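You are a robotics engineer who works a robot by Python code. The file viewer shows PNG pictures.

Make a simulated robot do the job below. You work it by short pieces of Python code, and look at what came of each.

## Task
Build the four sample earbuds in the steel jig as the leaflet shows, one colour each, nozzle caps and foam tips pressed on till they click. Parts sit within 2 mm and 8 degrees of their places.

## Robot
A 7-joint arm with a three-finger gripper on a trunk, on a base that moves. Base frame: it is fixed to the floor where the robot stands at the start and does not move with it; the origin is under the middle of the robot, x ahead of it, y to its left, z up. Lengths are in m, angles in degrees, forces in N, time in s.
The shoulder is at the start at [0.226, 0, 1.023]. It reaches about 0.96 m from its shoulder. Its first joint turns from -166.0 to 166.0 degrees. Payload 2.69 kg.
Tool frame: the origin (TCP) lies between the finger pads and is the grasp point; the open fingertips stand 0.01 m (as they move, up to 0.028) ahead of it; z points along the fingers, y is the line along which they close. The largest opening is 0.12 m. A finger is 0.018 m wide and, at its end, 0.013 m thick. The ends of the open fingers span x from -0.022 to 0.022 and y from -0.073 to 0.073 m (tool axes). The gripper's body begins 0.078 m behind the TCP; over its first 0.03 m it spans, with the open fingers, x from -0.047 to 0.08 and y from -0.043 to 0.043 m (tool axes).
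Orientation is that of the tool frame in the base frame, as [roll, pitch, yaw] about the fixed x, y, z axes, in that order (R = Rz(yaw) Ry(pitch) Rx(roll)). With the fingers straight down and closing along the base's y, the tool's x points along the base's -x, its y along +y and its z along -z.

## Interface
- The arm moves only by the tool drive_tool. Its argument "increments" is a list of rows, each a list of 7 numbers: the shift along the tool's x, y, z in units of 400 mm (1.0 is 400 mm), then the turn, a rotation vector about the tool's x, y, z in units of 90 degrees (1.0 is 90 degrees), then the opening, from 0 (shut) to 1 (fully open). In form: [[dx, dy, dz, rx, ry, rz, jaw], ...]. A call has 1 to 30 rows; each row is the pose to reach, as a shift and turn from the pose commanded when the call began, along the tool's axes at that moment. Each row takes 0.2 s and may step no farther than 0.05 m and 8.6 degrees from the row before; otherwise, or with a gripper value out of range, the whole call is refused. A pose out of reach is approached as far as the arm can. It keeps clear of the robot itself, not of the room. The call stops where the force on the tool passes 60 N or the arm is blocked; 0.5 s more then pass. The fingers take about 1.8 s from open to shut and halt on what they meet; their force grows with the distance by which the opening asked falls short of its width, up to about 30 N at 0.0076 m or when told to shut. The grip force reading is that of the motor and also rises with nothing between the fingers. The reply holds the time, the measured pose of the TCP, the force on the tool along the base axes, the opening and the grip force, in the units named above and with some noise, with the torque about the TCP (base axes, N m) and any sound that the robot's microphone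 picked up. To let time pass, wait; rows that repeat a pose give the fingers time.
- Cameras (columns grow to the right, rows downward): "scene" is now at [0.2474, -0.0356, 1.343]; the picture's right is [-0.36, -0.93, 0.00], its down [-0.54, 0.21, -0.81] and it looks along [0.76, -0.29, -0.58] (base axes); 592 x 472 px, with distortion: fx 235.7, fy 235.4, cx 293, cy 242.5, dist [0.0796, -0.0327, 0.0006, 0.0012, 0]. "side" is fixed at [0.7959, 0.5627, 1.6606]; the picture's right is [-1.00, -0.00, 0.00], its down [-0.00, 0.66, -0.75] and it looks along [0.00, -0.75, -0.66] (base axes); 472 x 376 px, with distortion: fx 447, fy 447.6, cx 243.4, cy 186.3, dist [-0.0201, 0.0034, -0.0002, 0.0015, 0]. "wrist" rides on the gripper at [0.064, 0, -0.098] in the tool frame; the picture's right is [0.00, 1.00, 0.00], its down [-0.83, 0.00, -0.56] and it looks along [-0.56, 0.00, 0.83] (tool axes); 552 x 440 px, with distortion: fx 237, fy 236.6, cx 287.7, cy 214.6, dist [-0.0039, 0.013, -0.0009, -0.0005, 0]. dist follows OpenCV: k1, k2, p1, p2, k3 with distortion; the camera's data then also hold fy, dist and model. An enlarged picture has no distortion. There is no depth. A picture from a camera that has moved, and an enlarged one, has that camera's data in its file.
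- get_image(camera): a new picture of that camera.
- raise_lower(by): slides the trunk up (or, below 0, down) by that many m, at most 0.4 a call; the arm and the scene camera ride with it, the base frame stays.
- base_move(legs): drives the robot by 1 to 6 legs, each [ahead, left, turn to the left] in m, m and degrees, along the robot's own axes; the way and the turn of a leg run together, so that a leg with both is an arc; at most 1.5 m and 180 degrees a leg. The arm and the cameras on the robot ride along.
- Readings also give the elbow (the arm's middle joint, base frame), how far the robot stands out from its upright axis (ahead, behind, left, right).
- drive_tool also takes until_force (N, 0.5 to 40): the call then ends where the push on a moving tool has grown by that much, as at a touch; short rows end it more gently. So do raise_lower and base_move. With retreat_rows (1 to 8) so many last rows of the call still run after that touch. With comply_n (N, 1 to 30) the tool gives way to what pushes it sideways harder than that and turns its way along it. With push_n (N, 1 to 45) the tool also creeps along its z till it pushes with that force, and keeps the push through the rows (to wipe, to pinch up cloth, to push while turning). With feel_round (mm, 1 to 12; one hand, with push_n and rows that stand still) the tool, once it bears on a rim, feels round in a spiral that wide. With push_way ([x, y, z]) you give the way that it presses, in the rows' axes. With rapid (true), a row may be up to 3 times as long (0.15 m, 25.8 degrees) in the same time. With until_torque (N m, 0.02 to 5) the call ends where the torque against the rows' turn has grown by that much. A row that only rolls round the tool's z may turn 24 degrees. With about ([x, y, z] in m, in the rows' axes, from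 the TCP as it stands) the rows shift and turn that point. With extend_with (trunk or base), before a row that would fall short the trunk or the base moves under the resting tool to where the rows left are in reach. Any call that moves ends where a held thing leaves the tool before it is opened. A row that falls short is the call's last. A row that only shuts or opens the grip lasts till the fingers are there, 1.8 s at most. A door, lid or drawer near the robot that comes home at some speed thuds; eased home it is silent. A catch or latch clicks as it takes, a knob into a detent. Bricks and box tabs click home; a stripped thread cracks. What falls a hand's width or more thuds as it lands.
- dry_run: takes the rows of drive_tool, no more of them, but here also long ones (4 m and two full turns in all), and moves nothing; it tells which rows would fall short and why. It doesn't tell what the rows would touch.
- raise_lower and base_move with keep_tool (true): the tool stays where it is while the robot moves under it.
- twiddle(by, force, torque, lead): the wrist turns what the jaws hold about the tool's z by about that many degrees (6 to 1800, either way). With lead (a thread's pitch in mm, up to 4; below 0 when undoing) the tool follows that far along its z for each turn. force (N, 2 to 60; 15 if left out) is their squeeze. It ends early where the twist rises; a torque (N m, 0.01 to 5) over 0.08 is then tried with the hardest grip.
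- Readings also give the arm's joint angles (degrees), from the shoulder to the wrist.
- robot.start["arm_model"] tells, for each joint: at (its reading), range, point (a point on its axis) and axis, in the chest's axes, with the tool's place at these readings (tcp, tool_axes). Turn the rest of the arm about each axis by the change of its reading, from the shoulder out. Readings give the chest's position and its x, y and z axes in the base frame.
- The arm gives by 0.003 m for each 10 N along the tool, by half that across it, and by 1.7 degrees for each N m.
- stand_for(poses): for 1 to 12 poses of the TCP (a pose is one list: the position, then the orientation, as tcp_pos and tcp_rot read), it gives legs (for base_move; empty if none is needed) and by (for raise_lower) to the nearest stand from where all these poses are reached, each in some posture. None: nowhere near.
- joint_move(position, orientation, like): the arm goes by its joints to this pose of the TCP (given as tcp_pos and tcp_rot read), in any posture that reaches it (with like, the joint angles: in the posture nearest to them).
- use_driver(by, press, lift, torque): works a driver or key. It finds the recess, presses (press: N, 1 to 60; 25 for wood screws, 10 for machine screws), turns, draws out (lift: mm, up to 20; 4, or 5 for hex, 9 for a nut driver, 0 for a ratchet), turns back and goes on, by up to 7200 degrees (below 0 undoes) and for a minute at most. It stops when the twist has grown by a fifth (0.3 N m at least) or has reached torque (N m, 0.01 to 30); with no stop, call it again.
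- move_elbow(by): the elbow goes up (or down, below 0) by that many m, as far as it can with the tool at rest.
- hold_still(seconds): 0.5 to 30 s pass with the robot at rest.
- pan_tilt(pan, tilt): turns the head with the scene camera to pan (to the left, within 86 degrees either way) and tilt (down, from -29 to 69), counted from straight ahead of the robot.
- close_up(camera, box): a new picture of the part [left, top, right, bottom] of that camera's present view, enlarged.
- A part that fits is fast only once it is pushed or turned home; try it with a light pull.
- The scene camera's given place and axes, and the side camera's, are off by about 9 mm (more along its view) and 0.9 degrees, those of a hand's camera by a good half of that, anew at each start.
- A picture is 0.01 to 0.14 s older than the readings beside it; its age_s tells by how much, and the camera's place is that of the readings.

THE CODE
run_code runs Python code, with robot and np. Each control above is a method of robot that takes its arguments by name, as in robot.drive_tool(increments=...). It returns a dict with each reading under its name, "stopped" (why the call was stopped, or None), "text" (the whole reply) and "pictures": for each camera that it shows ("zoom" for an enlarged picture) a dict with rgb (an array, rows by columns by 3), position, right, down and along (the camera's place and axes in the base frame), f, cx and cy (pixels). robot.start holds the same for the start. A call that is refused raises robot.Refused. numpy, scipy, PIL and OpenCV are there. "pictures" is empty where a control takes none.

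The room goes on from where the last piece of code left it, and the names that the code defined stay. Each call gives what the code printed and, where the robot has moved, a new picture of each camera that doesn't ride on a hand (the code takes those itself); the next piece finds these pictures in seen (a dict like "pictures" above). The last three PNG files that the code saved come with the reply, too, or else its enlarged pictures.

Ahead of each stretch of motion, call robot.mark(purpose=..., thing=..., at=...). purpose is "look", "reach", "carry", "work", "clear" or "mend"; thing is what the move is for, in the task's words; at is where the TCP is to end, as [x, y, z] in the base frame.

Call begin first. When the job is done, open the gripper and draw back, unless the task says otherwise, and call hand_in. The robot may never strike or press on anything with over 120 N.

Request:
begin()

```text
The code runs in /workdir/runs/start0.
t: 0.0
tcp_pos: [0.4914, 0.17, 0.9998]
tcp_rot: [180.0, 0.0, 180.0]
ft_force: [-0.2, -0.3, 0.1]
ft_torque: [0.02, 0.0, 0.01]
grip_width: 0.12
grip_force: 0.0
joint angles: [-97.2, 98.8, 56.4, 127.7, -119.0, -109.8, -38.4]
elbow: [0.214, 0.3537, 1.0975]
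trunk travel left (down, up): [-0.6, 0.014]
robot x, y, heading: [-0.002, 0.0006, 0.1]
stands out: [0.542, 0.306, 0.427, 0.306]
chest position: [0.1259, -0.0008, 1.0232]
chest axes: [[1.0, 0.0, 0.0], [0.0, 1.0, 0.0], [0.0, 0.0, 1.0]]
head pan, tilt: [-21.2, 35.6]
at 0 s; pictures: scene, side
```

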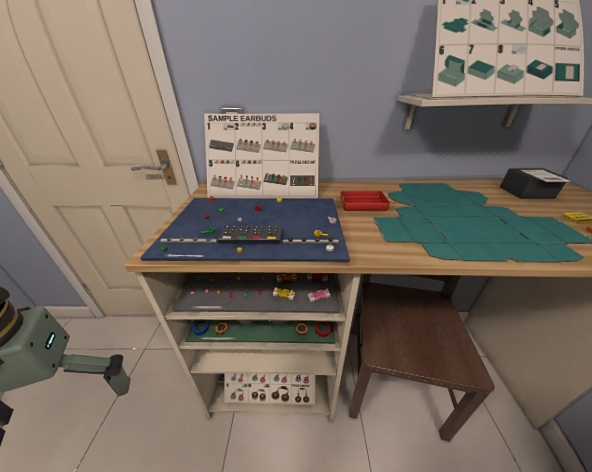

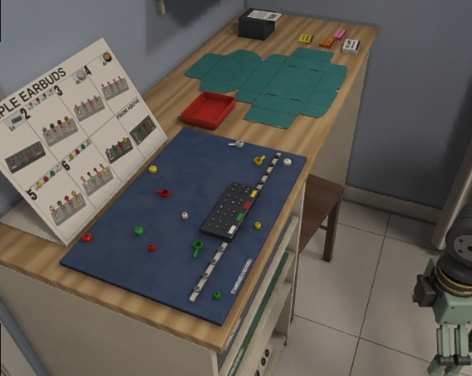

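```python
from PIL import Image
def sv(r,name,key='zoom'):
    p=r['pictures'][key]; Image.fromarray(np.asarray(p['rgb']).astype('uint8')).save(name); return p
print(robot.start.keys())
for k,v in robot.start.items():
    if k not in('pictures',): print(k, v)
r=robot.close_up(camera='scene',box=[200,105,325,205]); p=sv(r,'a.png'); print(r['text']); print({k:v for k,v in p.items() if k!='rgb'}, p['rgb'].shape)
r=robot.close_up(camera='scene',box=[140,190,355,270]); p=sv(r,'b.png')
r=robot.close_up(camera='side',box=[0,30,175,250]); p=sv(r,'c.png')
```

```text
dict_keys(['stopped', 'text', 't', 'tcp_pos', 'tcp_rot', 'ft_force', 'ft_torque', 'grip_width', 'grip_force', 'joint angles', 'elbow', 'trunk travel left (down, up)', 'robot x, y, heading', 'stands out', 'chest position', 'chest axes', 'head pan, tilt', 'pictures', 'arm_model'])
stopped None
text t: 0.0
tcp_pos: [0.4914, 0.17, 0.9998]
tcp_rot: [180.0, 0.0, 180.0]
ft_force: [-0.2, -0.3, 0.1]
ft_torque: [0.02, 0.0, 0.01]
grip_width: 0.12
grip_force: 0.0
joint angles: [-97.2, 98.8, 56.4, 127.7, -119.0, -109.8, -38.4]
elbow: [0.214, 0.3537, 1.0975]
trunk travel left (down, up): [-0.6, 0.014]
robot x, y, heading: [-0.002, 0.0006, 0.1]
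stands out: [0.542, 0.306, 0.427, 0.306]
chest position: [0.1259, -0.0008, 1.0232]
chest axes: [[1.0, 0.0, 0.0], [0.0, 1.0, 0.0], [0.0, 0.0, 1.0]]
head pan, tilt: [-21.2, 35.6]
t 0.0
tcp_pos [0.4914, 0.17, 0.9998]
tcp_rot [180.0, 0.0, 180.0]
ft_force [-0.2, -0.3, 0.1]
ft_torque [0.02, 0.0, 0.01]
grip_width 0.12
grip_force 0.0
joint angles [-97.2, 98.8, 56.4, 127.7, -119.0, -109.8, -38.4]
elbow [0.214, 0.3537, 1.0975]
trunk travel left (down, up) [-0.6, 0.014]
robot x, y, heading [-0.002, 0.0006, 0.1]
stands out [0.542, 0.306, 0.427, 0.306]
chest position [0.1259, -0.0008, 1.0232]
chest axes [[1.0, 0.0, 0.0], [0.0, 1.0, 0.0], [0.0, 0.0, 1.0]]
head pan, tilt [-21.2, 35.6]
arm_model {'at': [-97.16, 98.85, 56.4, 127.68, -118.99, -109.8, -38.38], 'range': [[-164.0, 164.0], [-66.0, 124.0], [-147.0, 147.0], [2.0, 147.0], [-164.0, 164.0], [-115.0, 115.0], [-172.0, 172.0]], 'point': [[0.1, 0.0, 0.1], [0.1, 0.0, 0.0], [0.0867, 0.1059, 0.0166], [0.0852, 0.3536, 0.0747], [0.1848, 0.3141, 0.1298], [0.3654, 0.1712, 0.2127], [0.3654, 0.1712, 0.1427]], 'axis': [[0.0, 0.0, -1.0], [0.9922, 0.1246, 0.0], [-0.1231, 0.9804, 0.1538], [0.5332, 0.1961, -0.823], [0.7377, -0.584, 0.3388], [-0.6207, -0.7841, 0.0], [0.0, 0.0, -1.0]], 'slides': [False, False, False, False, False, False, False], 'tcp': [0.3654, 0.1712, -0.0227], 'tool_axes': [[-1.0, -0.0003, 0.0], [-0.0003, 1.0, 0.0], [0.0, 0.0, -1.0]]}
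4.78 times; it has an f, cx and cy of its own
{'position': array([ 0.2474, -0.0356,  1.343 ]), 'right': array([-0.3623, -0.9321,  0.    ]), 'down': array([-0.5428,  0.211 , -0.813 ]), 'along': array([ 0.7577, -0.2945, -0.5823]), 'f': 1127.0, 'cx': 439.6, 'cy': 648.7, 'age_s': 0.024} (476, 592, 3)
at 0 s; pictures: a.png, b.png, c.png
```

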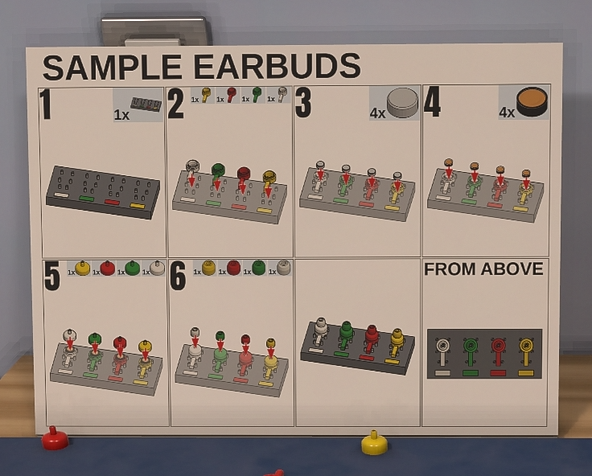

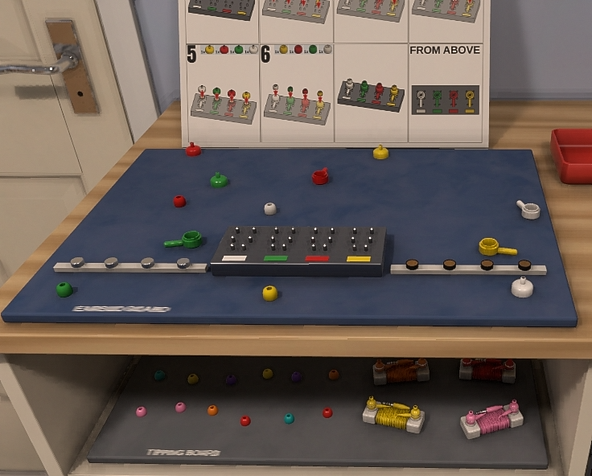

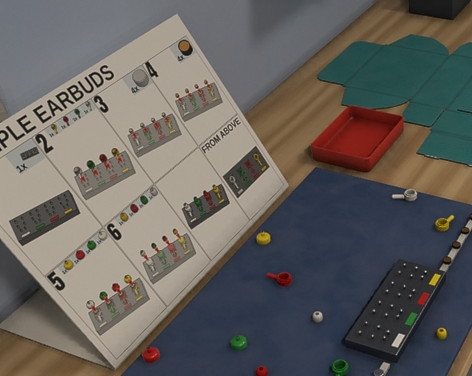

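```python
def zoom(cam,box,name,up=1):
    r=robot.close_up(camera=cam,box=box); p=r['pictures']['zoom']
    im=Image.fromarray(np.asarray(p['rgb']).astype('uint8'))
    if up!=1: im=im.resize((int(im.width*up),int(im.height*up)),Image.LANCZOS)
    im.save(name); return p
p=zoom('scene',[203,120,266,160],'a.png',2)
p=zoom('scene',[260,120,323,160],'b.png',2)
p=zoom('scene',[203,156,266,198],'c.png',2)
```

```text
at 0 s; pictures: a.png, b.png, c.png
```

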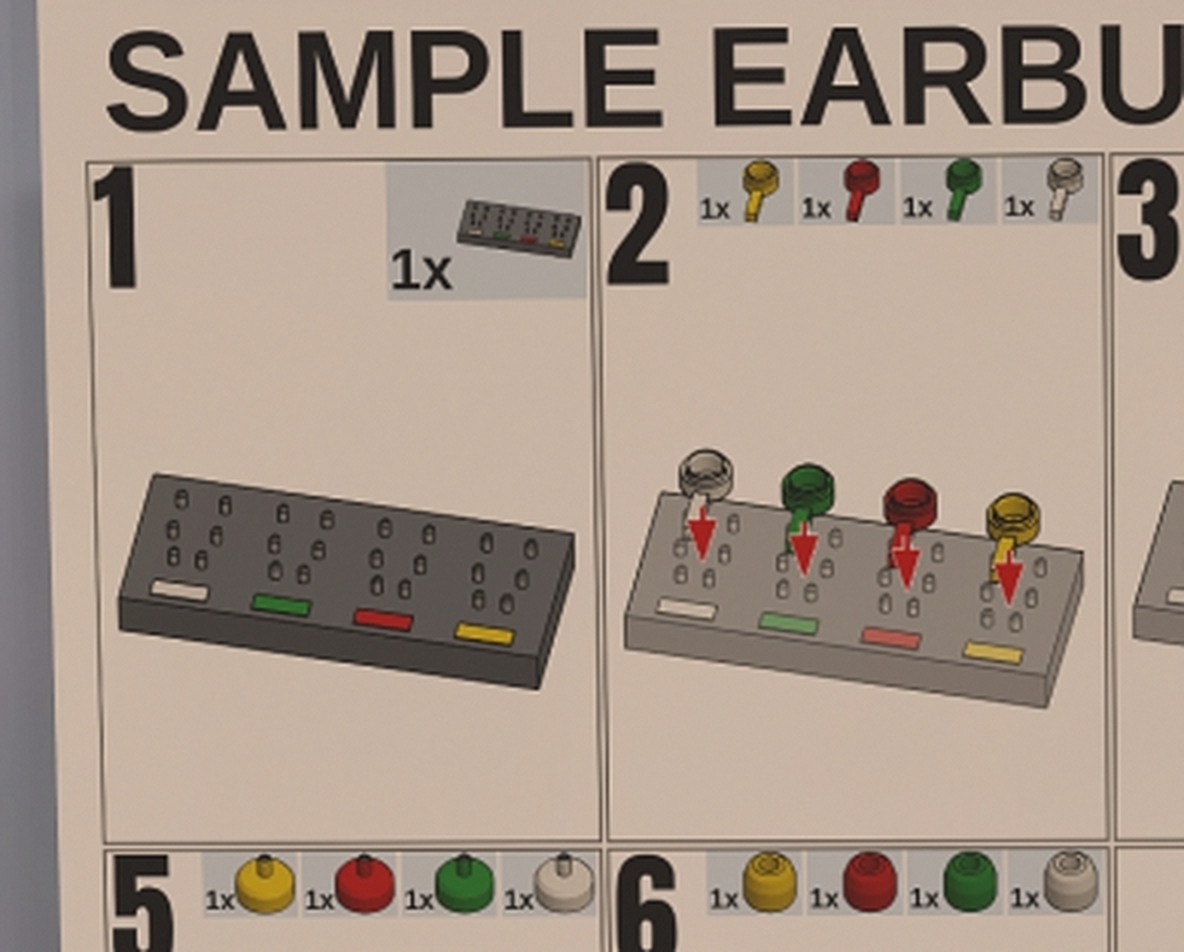

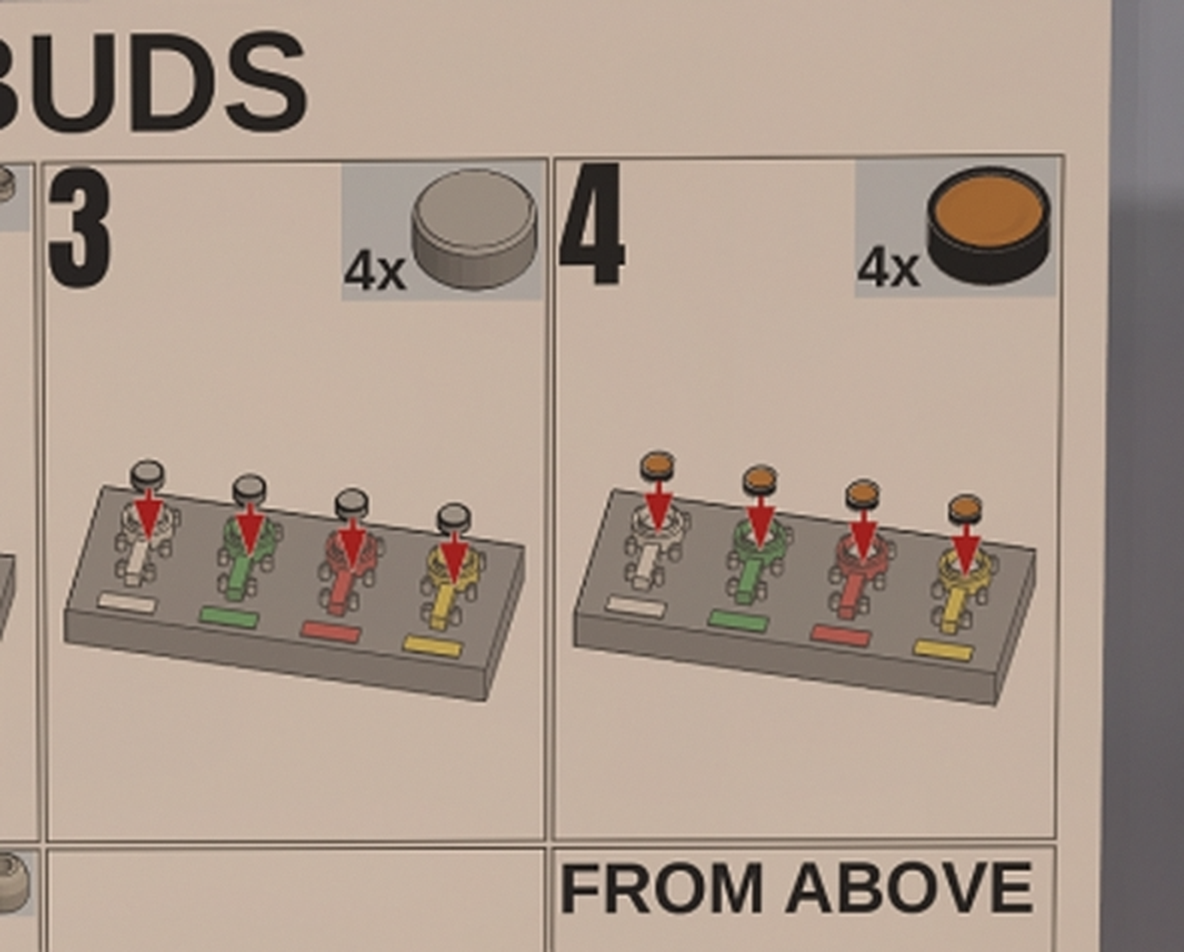

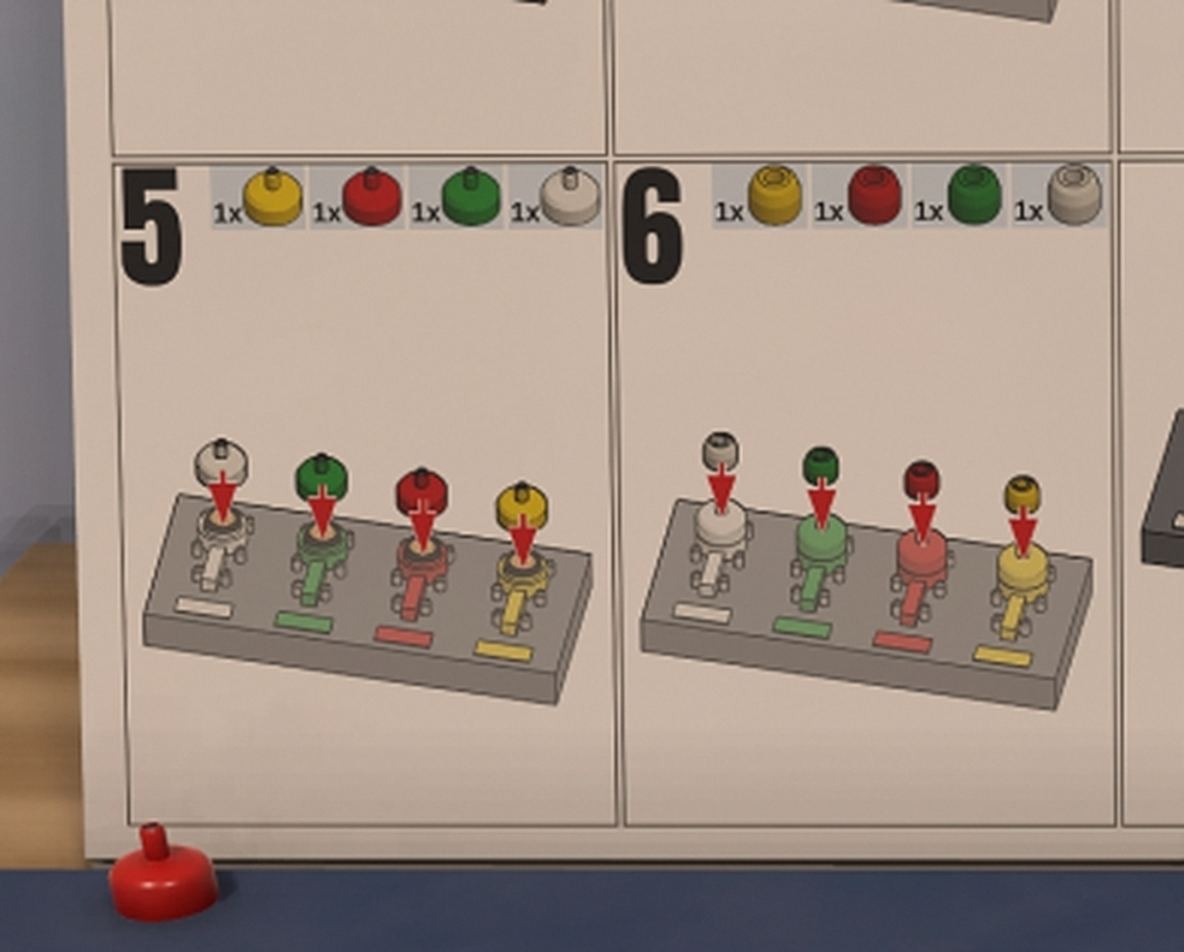

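```python
p=zoom('scene',[260,156,323,198],'a.png',2)
p=zoom('scene',[195,210,295,255],'b.png',2)
p=zoom('side',[180,165,275,265],'c.png',2)
```

```text
at 0 s; pictures: a.png, b.png, c.png
```

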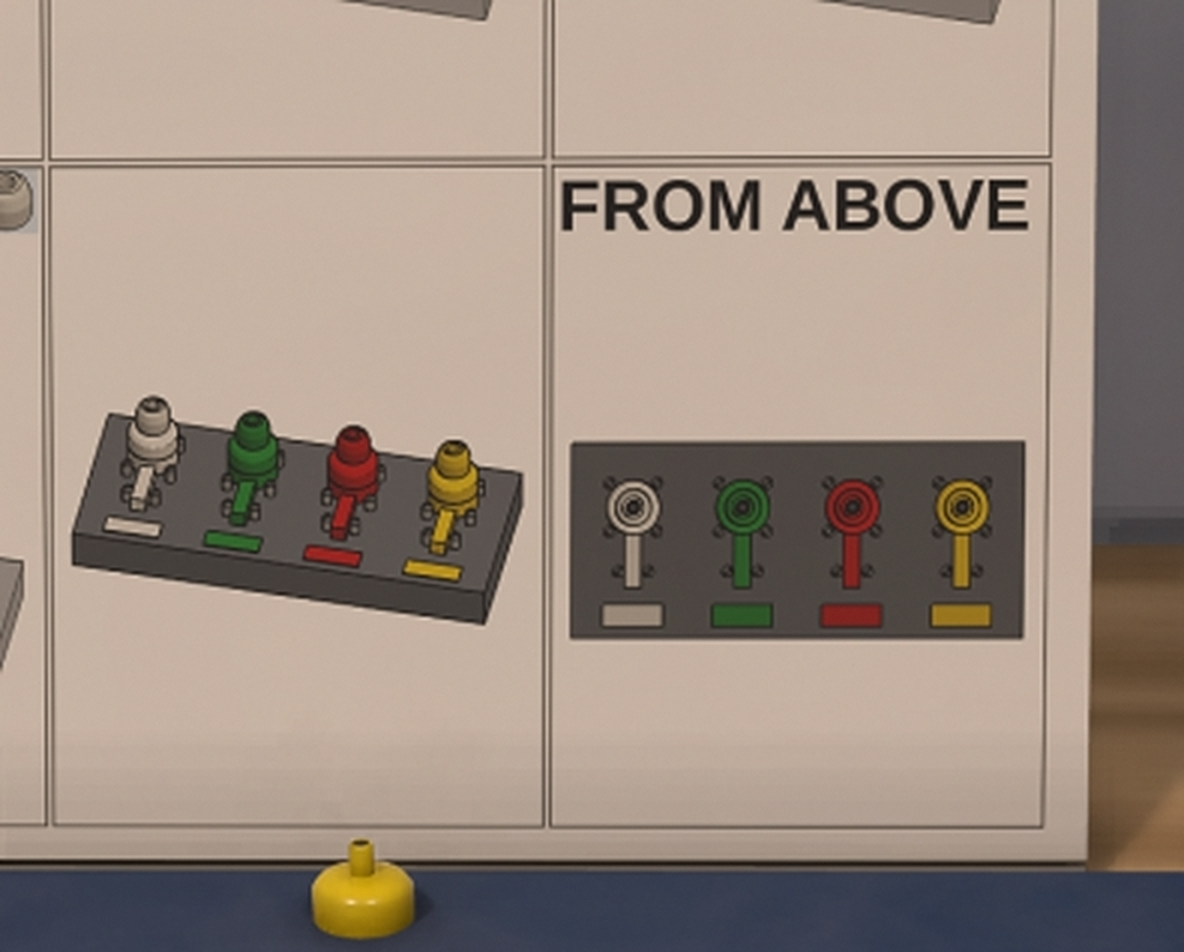

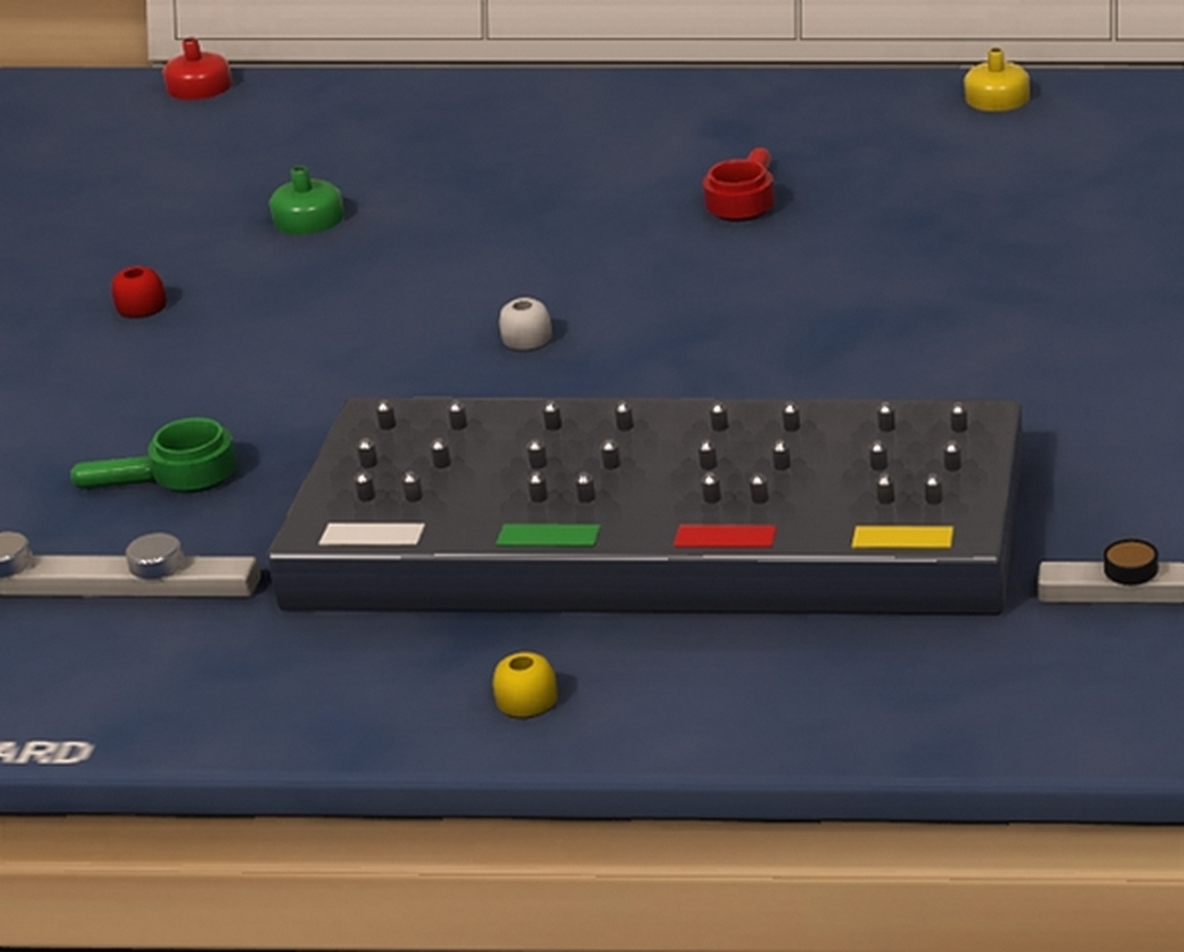

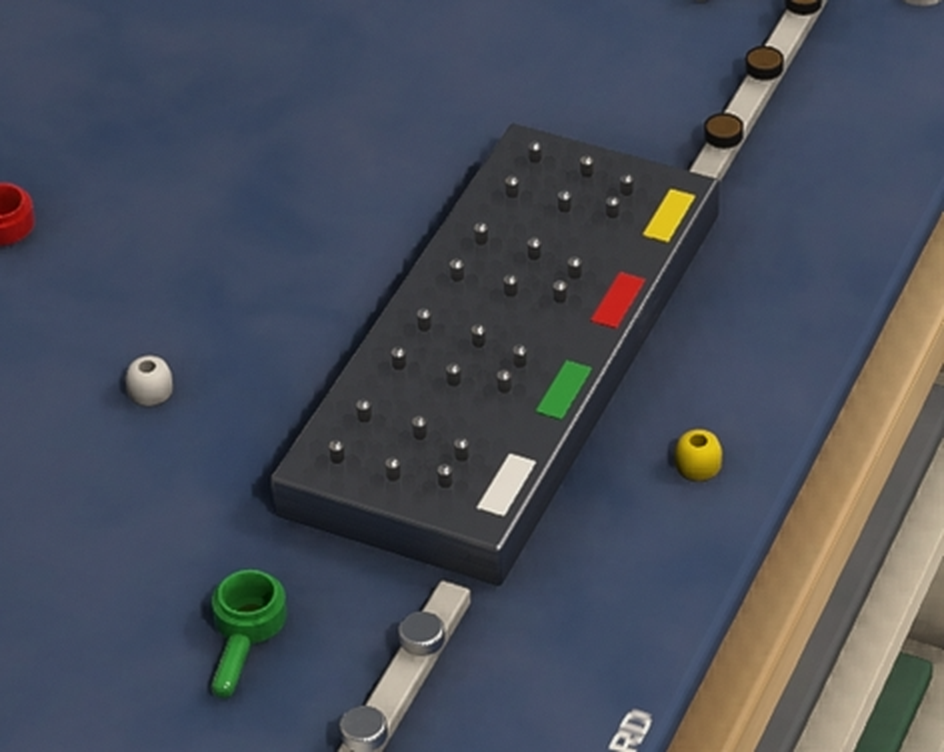

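```python
import cv2
r=robot.get_image(camera='wrist'); print(r['text']); pw=r['pictures']['wrist']; print({k:v for k,v in pw.items() if k!='rgb'})
Image.fromarray(pw['rgb']).resize((1104,880),Image.LANCZOS).save('a.png')
p=zoom('scene',[275,195,355,260],'b.png',2)
p=zoom('scene',[145,195,225,260],'c.png',2)
```

```text
taken
{'position': array([0.4269, 0.1711, 1.0995]), 'right': array([-3.6e-03,  1.0e+00, -2.0e-04]), 'down': array([0.831 , 0.003 , 0.5562]), 'along': array([ 0.5562,  0.0019, -0.831 ]), 'f': 237.0, 'cx': 287.7, 'cy': 214.6, 'fy': 236.6, 'dist': array([-0.0039,  0.013 , -0.0009, -0.0005,  0.    ]), 'model': 'radial', 'age_s': 0.019}
at 0 s; pictures: a.png, b.png, c.png
```

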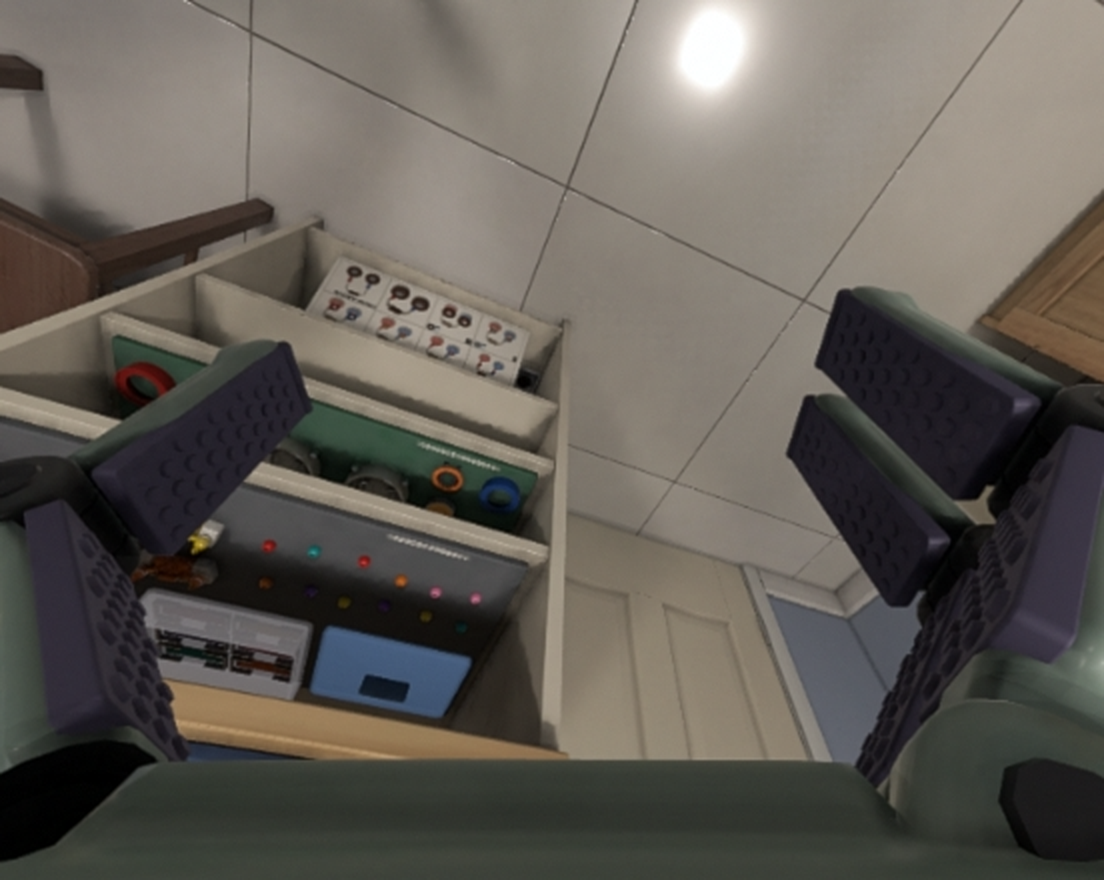

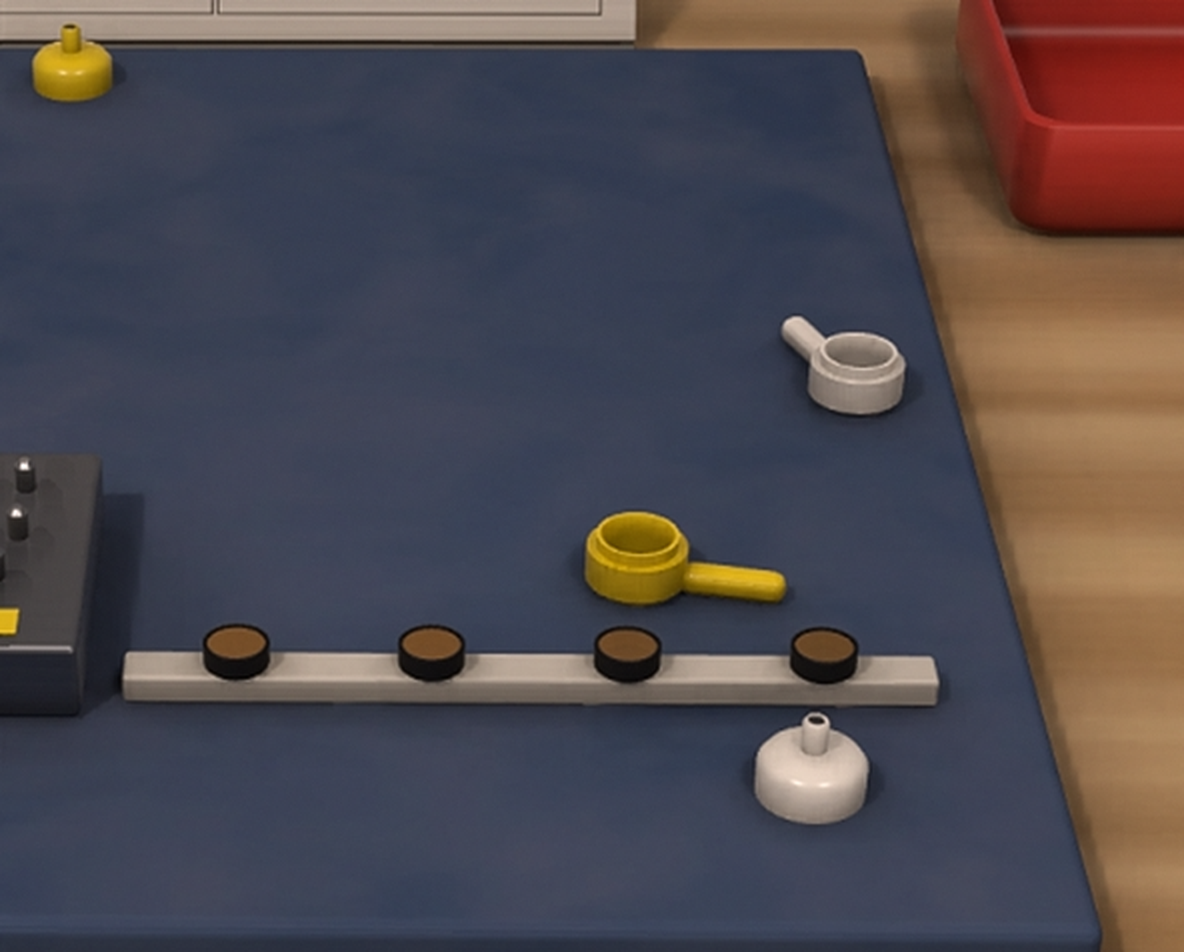

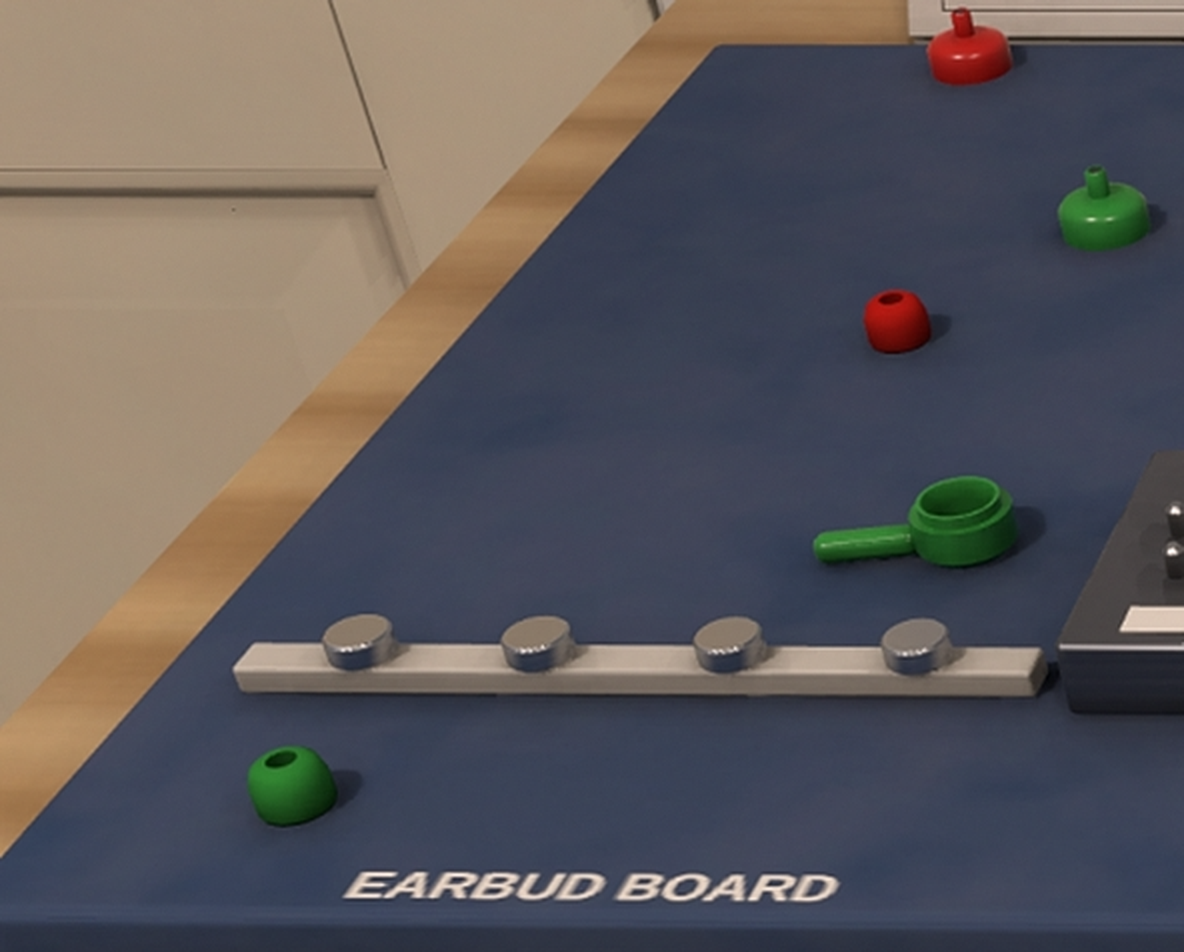

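```python
Z={}
def zz(key,cam,box,name=None,up=2):
    r=robot.close_up(camera=cam,box=box); p=r['pictures']['zoom']; Z[key]=p
    if name:
        im=Image.fromarray(np.asarray(p['rgb']).astype('uint8')); im=im.resize((int(im.width*up),int(im.height*up)),Image.BICUBIC); im.save(name)
    return p
def ray(p,u,v):
    if 'dist' in p:
        K=np.array([[p['f'],0,p['cx']],[0,p.get('fy',p['f']),p['cy']],[0,0,1.]])
        x,y=cv2.undistortPoints(np.array([[[u,v]]],float),K,np.array(p['dist']))[0,0]
    else: x,y=(u-p['cx'])/p['f'],(v-p['cy'])/p['f']
    d=p['along']+x*p['right']+y*p['down']; return np.array(p['position']),d/np.linalg.norm(d)
def onz(p,u,v,z):
    o,d=ray(p,u,v); return o+d*(z-o[2])/d[2]
def proj(p,X):
    X=np.atleast_2d(X)-p['position']; c=np.stack([X@p['right'],X@p['down'],X@p['along']],1)
    x,y=c[:,0]/c[:,2],c[:,1]/c[:,2]
    if 'dist' in p:
        k1,k2,p1,p2,k3=p['dist']; r2=x*x+y*y; k=1+k1*r2+k2*r2**2+k3*r2**3
        x,y=x*k+2*p1*x*y+p2*(r2+2*x*x), y*k+p1*(r2+2*y*y)+2*p2*x*y
    return np.stack([p['f']*x+p['cx'],p.get('fy',p['f'])*y+p['cy']],1)
def tri(rays):
    A=np.zeros((3,3));b=np.zeros(3)
    for o,d in rays:
        M=np.eye(3)-np.outer(d,d);A+=M;b+=M@o
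    X=np.linalg.solve(A,b); return X,[np.linalg.norm(np.cross(X-o,d)) for o,d in rays]
zz('d1','side',[222,133,300,195],'a.png')
zz('d2','side',[165,235,262,312],'b.png')
zz('d3','side',[75,160,195,258],'c.png')
zz('dj','side',[180,165,275,265])
zz('sj','scene',[195,210,295,255]); zz('sr','scene',[275,195,355,260]); zz('sl','scene',[145,195,225,260])
for k,p in Z.items(): print(k,p['f'],p['cx'],p['cy'],p['rgb'].shape)
```

```text
d1 2704.4 129.6 322.8 (376, 472, 3)
d2 2168.6 381.6 -235.1 (376, 472, 3)
d3 1711.5 652.6 100.8 (376, 472, 3)
dj 1683.0 296.1 79.9 (376, 472, 3)
sj 1410.6 579.9 297.9 (476, 592, 3)
sr 1727.7 136.2 347.4 (476, 592, 3)
sl 1738.0 1077.6 348.1 (476, 592, 3)
at 0 s; pictures: a.png, b.png, c.png
```

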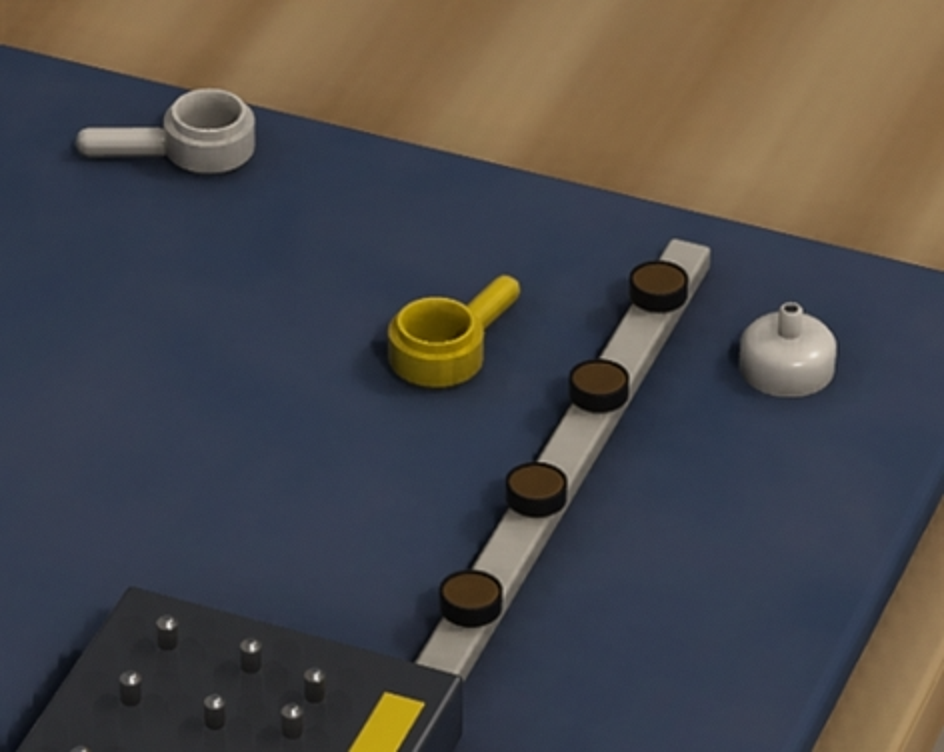

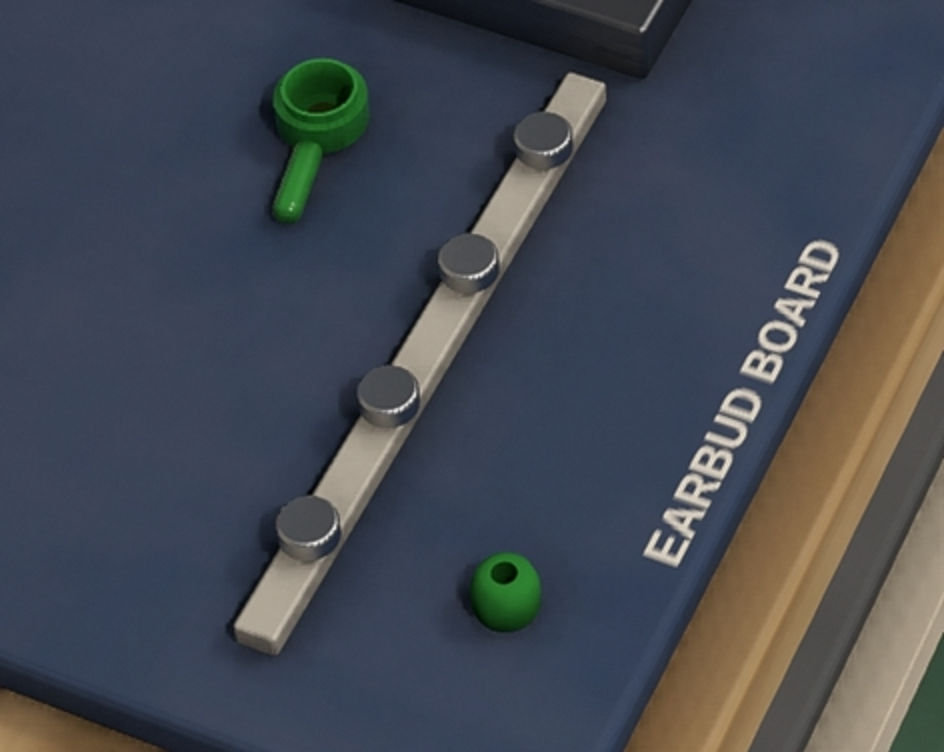

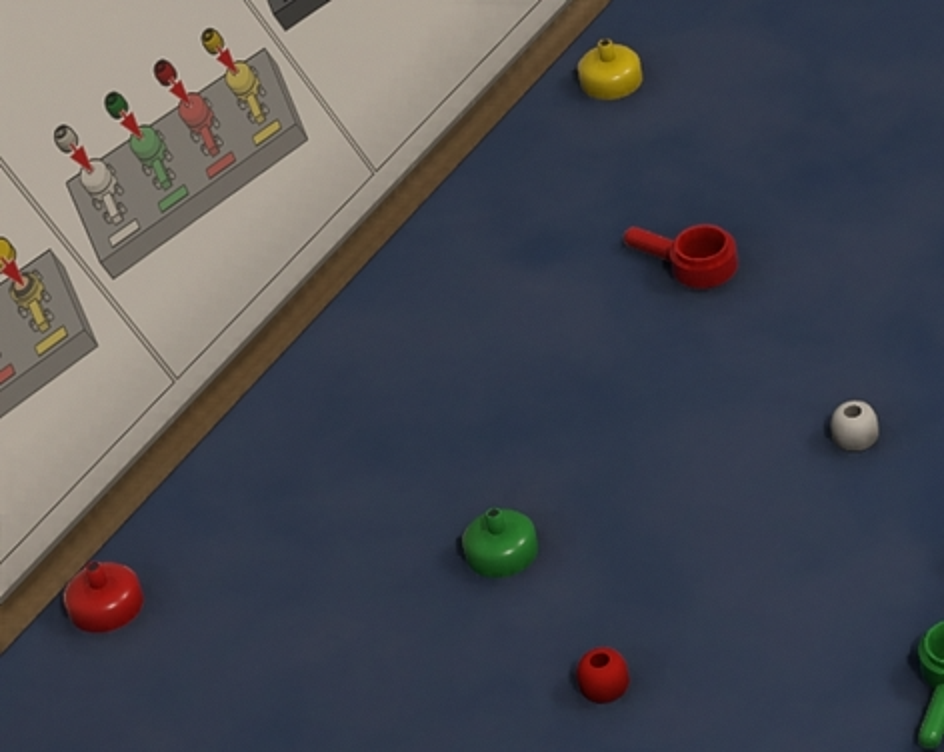

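```python
def h(uv,up=2): return ((uv[0]+.5)/up-.5,(uv[1]+.5)/up-.5)
OBS={
'cap_r':[('sl',(961,12)),('d3',(94,567))],
'cap_g':[('sl',(1095,171)),('d3',(493,514))],
'cap_y':[('sr',(70,29)),('d3',(605,44))],
'cap_w':[('sr',(816,720)),('d1',(791,309))],
'sh_r':[('sj',(737,172)),('d3',(703,242))],
'sh_g':[('sl',(958,497)),('d2',(320,87))],
'sh_y':[('sr',(638,533)),('d1',(436,320))],
'sh_w':[('sr',(859,350)),('d1',(210,109))],
'tip_r':[('sl',(891,298)),('d3',(600,660))],
'tip_g':[('sl',(281,759)),('d2',(504,572))],
'tip_y':[('sj',(521,663)),('dj',(698,441))],
'tip_w':[('sj',(523,305)),('d3',(852,411))],
'bat0':[('sl',(357,633)),('d2',(307,520))],
'bat1':[('sl',(536,634)),('d2',(387,389))],
'bat2':[('sl',(727,635)),('d2',(467,257))],
'bat3':[('sl',(915,636)),('d2',(542,133))],
'drv0':[('sr',(236,642)),('d1',(470,591))],
'drv1':[('sr',(431,643)),('d1',(536,482))],
'drv2':[('sr',(627,645)),('d1',(598,379))],
'drv3':[('sr',(824,646)),('d1',(658,279))],
'st_r':[('sj',(761,156)),('d3',(632,236))],
'st_g':[('sl',(826,547)),('d2',(287,208))],
'st_y':[('sr',(773,586)),('d1',(507,288))],
'st_w':[('sr',(794,328)),('d1',(90,142))],
}
ps=[(385,407),(457,408),(366,445),(440,445),(364,478),(411,478),(551,408),(623,408),(536,446),(610,446),(537,479),(585,479),(718,409),(791,409),(707,447),(781,447),(711,480),(758,480),(886,410),(958,410),(878,447),(952,447),(885,481),(933,481)]
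pd=[(336,445),(363,404),(393,462),(419,421),(445,469),(461,442),(398,352),(424,313),(454,368),(478,328),(504,374),(520,349),(457,264),(481,227),(510,279),(534,242),(560,285),(574,261),(512,181),(535,146),(564,195),(586,160),(612,200),(626,178)]
for i in range(24): OBS['pin%d'%i]=[('sj',ps[i]),('dj',pd[i])]
OBS['jigA']=[('sj',(272,555)),('dj',(500,549))]
OBS['jigB']=[('sj',(1000,559)),('dj',(718,178))]
OBS['jigC']=[('sj',(1020,402)),('dj',(513,124))]
OBS['jigD']=[('sj',(348,400)),('dj',(272,479))]
OBS['jigA0']=[('sj',(279,609)),('dj',(500,584))]
P0={}
for k,o in OBS.items():
    X,e=tri([ray(Z[c],*h(uv)) for c,uv in o]); P0[k]=X; print(k,np.round(X,4),round(e[0]*1000,1))
```

```text
cap_r [ 1.1179 -0.055   0.9791] 9.0
cap_g [ 1.0149 -0.0749  0.9795] 8.7
cap_y [ 1.0185 -0.2839  0.9777] 6.9
cap_w [ 0.687  -0.3155  0.9775] 5.7
sh_r [ 0.9747 -0.1915  0.9753] 7.6
sh_g [ 0.8854 -0.0315  0.9768] 9.0
sh_y [ 0.7599 -0.3156  0.9742] 5.9
sh_w [ 0.8075 -0.3915  0.9738] 5.2
tip_r [ 0.9783 -0.0259  0.9753] 9.1
tip_g [0.8401 0.0892 0.9767] 10.4
tip_y [ 0.7642 -0.09    0.975 ] 8.6
tip_w [ 0.9226 -0.1203  0.9745] 8.3
bat0 [0.878  0.0778 0.977 ] 10.3
bat1 [0.8654 0.0467 0.9768] 9.9
bat2 [0.852  0.0135 0.9765] 9.5
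bat3 [ 0.8386 -0.0192  0.9764] 9.3
drv0 [ 0.7546 -0.2288  0.9741] 6.9
drv1 [ 0.7408 -0.2629  0.9738] 6.5
drv2 [ 0.7272 -0.2974  0.9731] 6.1
drv3 [ 0.7133 -0.3319  0.9727] 5.7
st_r [ 0.999  -0.2041  0.9666] 7.5
st_g [ 0.8902 -0.0053  0.9688] 9.6
st_y [ 0.7444 -0.3382  0.9655] 5.7
st_w [ 0.8336 -0.3905  0.9657] 5.2
pin0 [ 0.8647 -0.0773  0.9861] 8.6
pin1 [ 0.8582 -0.0935  0.9858] 8.6
pin2 [ 0.8485 -0.0705  0.9864] 8.8
pin3 [ 0.8423 -0.0868  0.9861] 8.5
pin4 [ 0.8341 -0.068   0.9864] 8.8
pin5 [ 0.8301 -0.0782  0.9864] 8.7
pin6 [ 0.8496 -0.1147  0.9858] 8.3
pin7 [ 0.843  -0.1308  0.9858] 8.1
pin8 [ 0.8334 -0.1079  0.986 ] 8.3
pin9 [ 0.8272 -0.1243  0.9859] 8.3
pin10 [ 0.8191 -0.1054  0.986 ] 8.4
pin11 [ 0.8149 -0.1158  0.986 ] 8.2
pin12 [ 0.8344 -0.1522  0.9854] 7.8
pin13 [ 0.828  -0.1686  0.9853] 7.6
pin14 [ 0.8187 -0.1457  0.9854] 7.9
pin15 [ 0.8121 -0.1619  0.9854] 7.7
pin16 [ 0.8041 -0.1431  0.9856] 7.9
pin17 [ 0.8001 -0.1533  0.9855] 7.9
pin18 [ 0.8194 -0.19    0.9849] 7.4
pin19 [ 0.8128 -0.2062  0.9849] 7.2
pin20 [ 0.8036 -0.1833  0.9852] 7.4
pin21 [ 0.7972 -0.1997  0.985 ] 7.2
pin22 [ 0.7892 -0.1808  0.9851] 7.6
pin23 [ 0.785  -0.1912  0.985 ] 7.4
jigA [ 0.8185 -0.0441  0.9805] 8.8
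jigB [ 0.757  -0.1981  0.9791] 7.4
jigC [ 0.8201 -0.2243  0.9786] 6.9
jigD [ 0.882 -0.07   0.98 ] 8.9
jigA0 [ 0.8183 -0.0435  0.9662] 9.5
at 0 s; pictures: none, as the robot has not moved
```

```python
zz('w0L','wrist',[30,160,180,290],'a.png',2)
zz('w0R','wrist',[380,135,540,310],'b.png',2)
zz('g0','side',[400,250,472,376],'c.png',2)
```

```text
at 0 s; pictures: a.png, b.png, c.png
```

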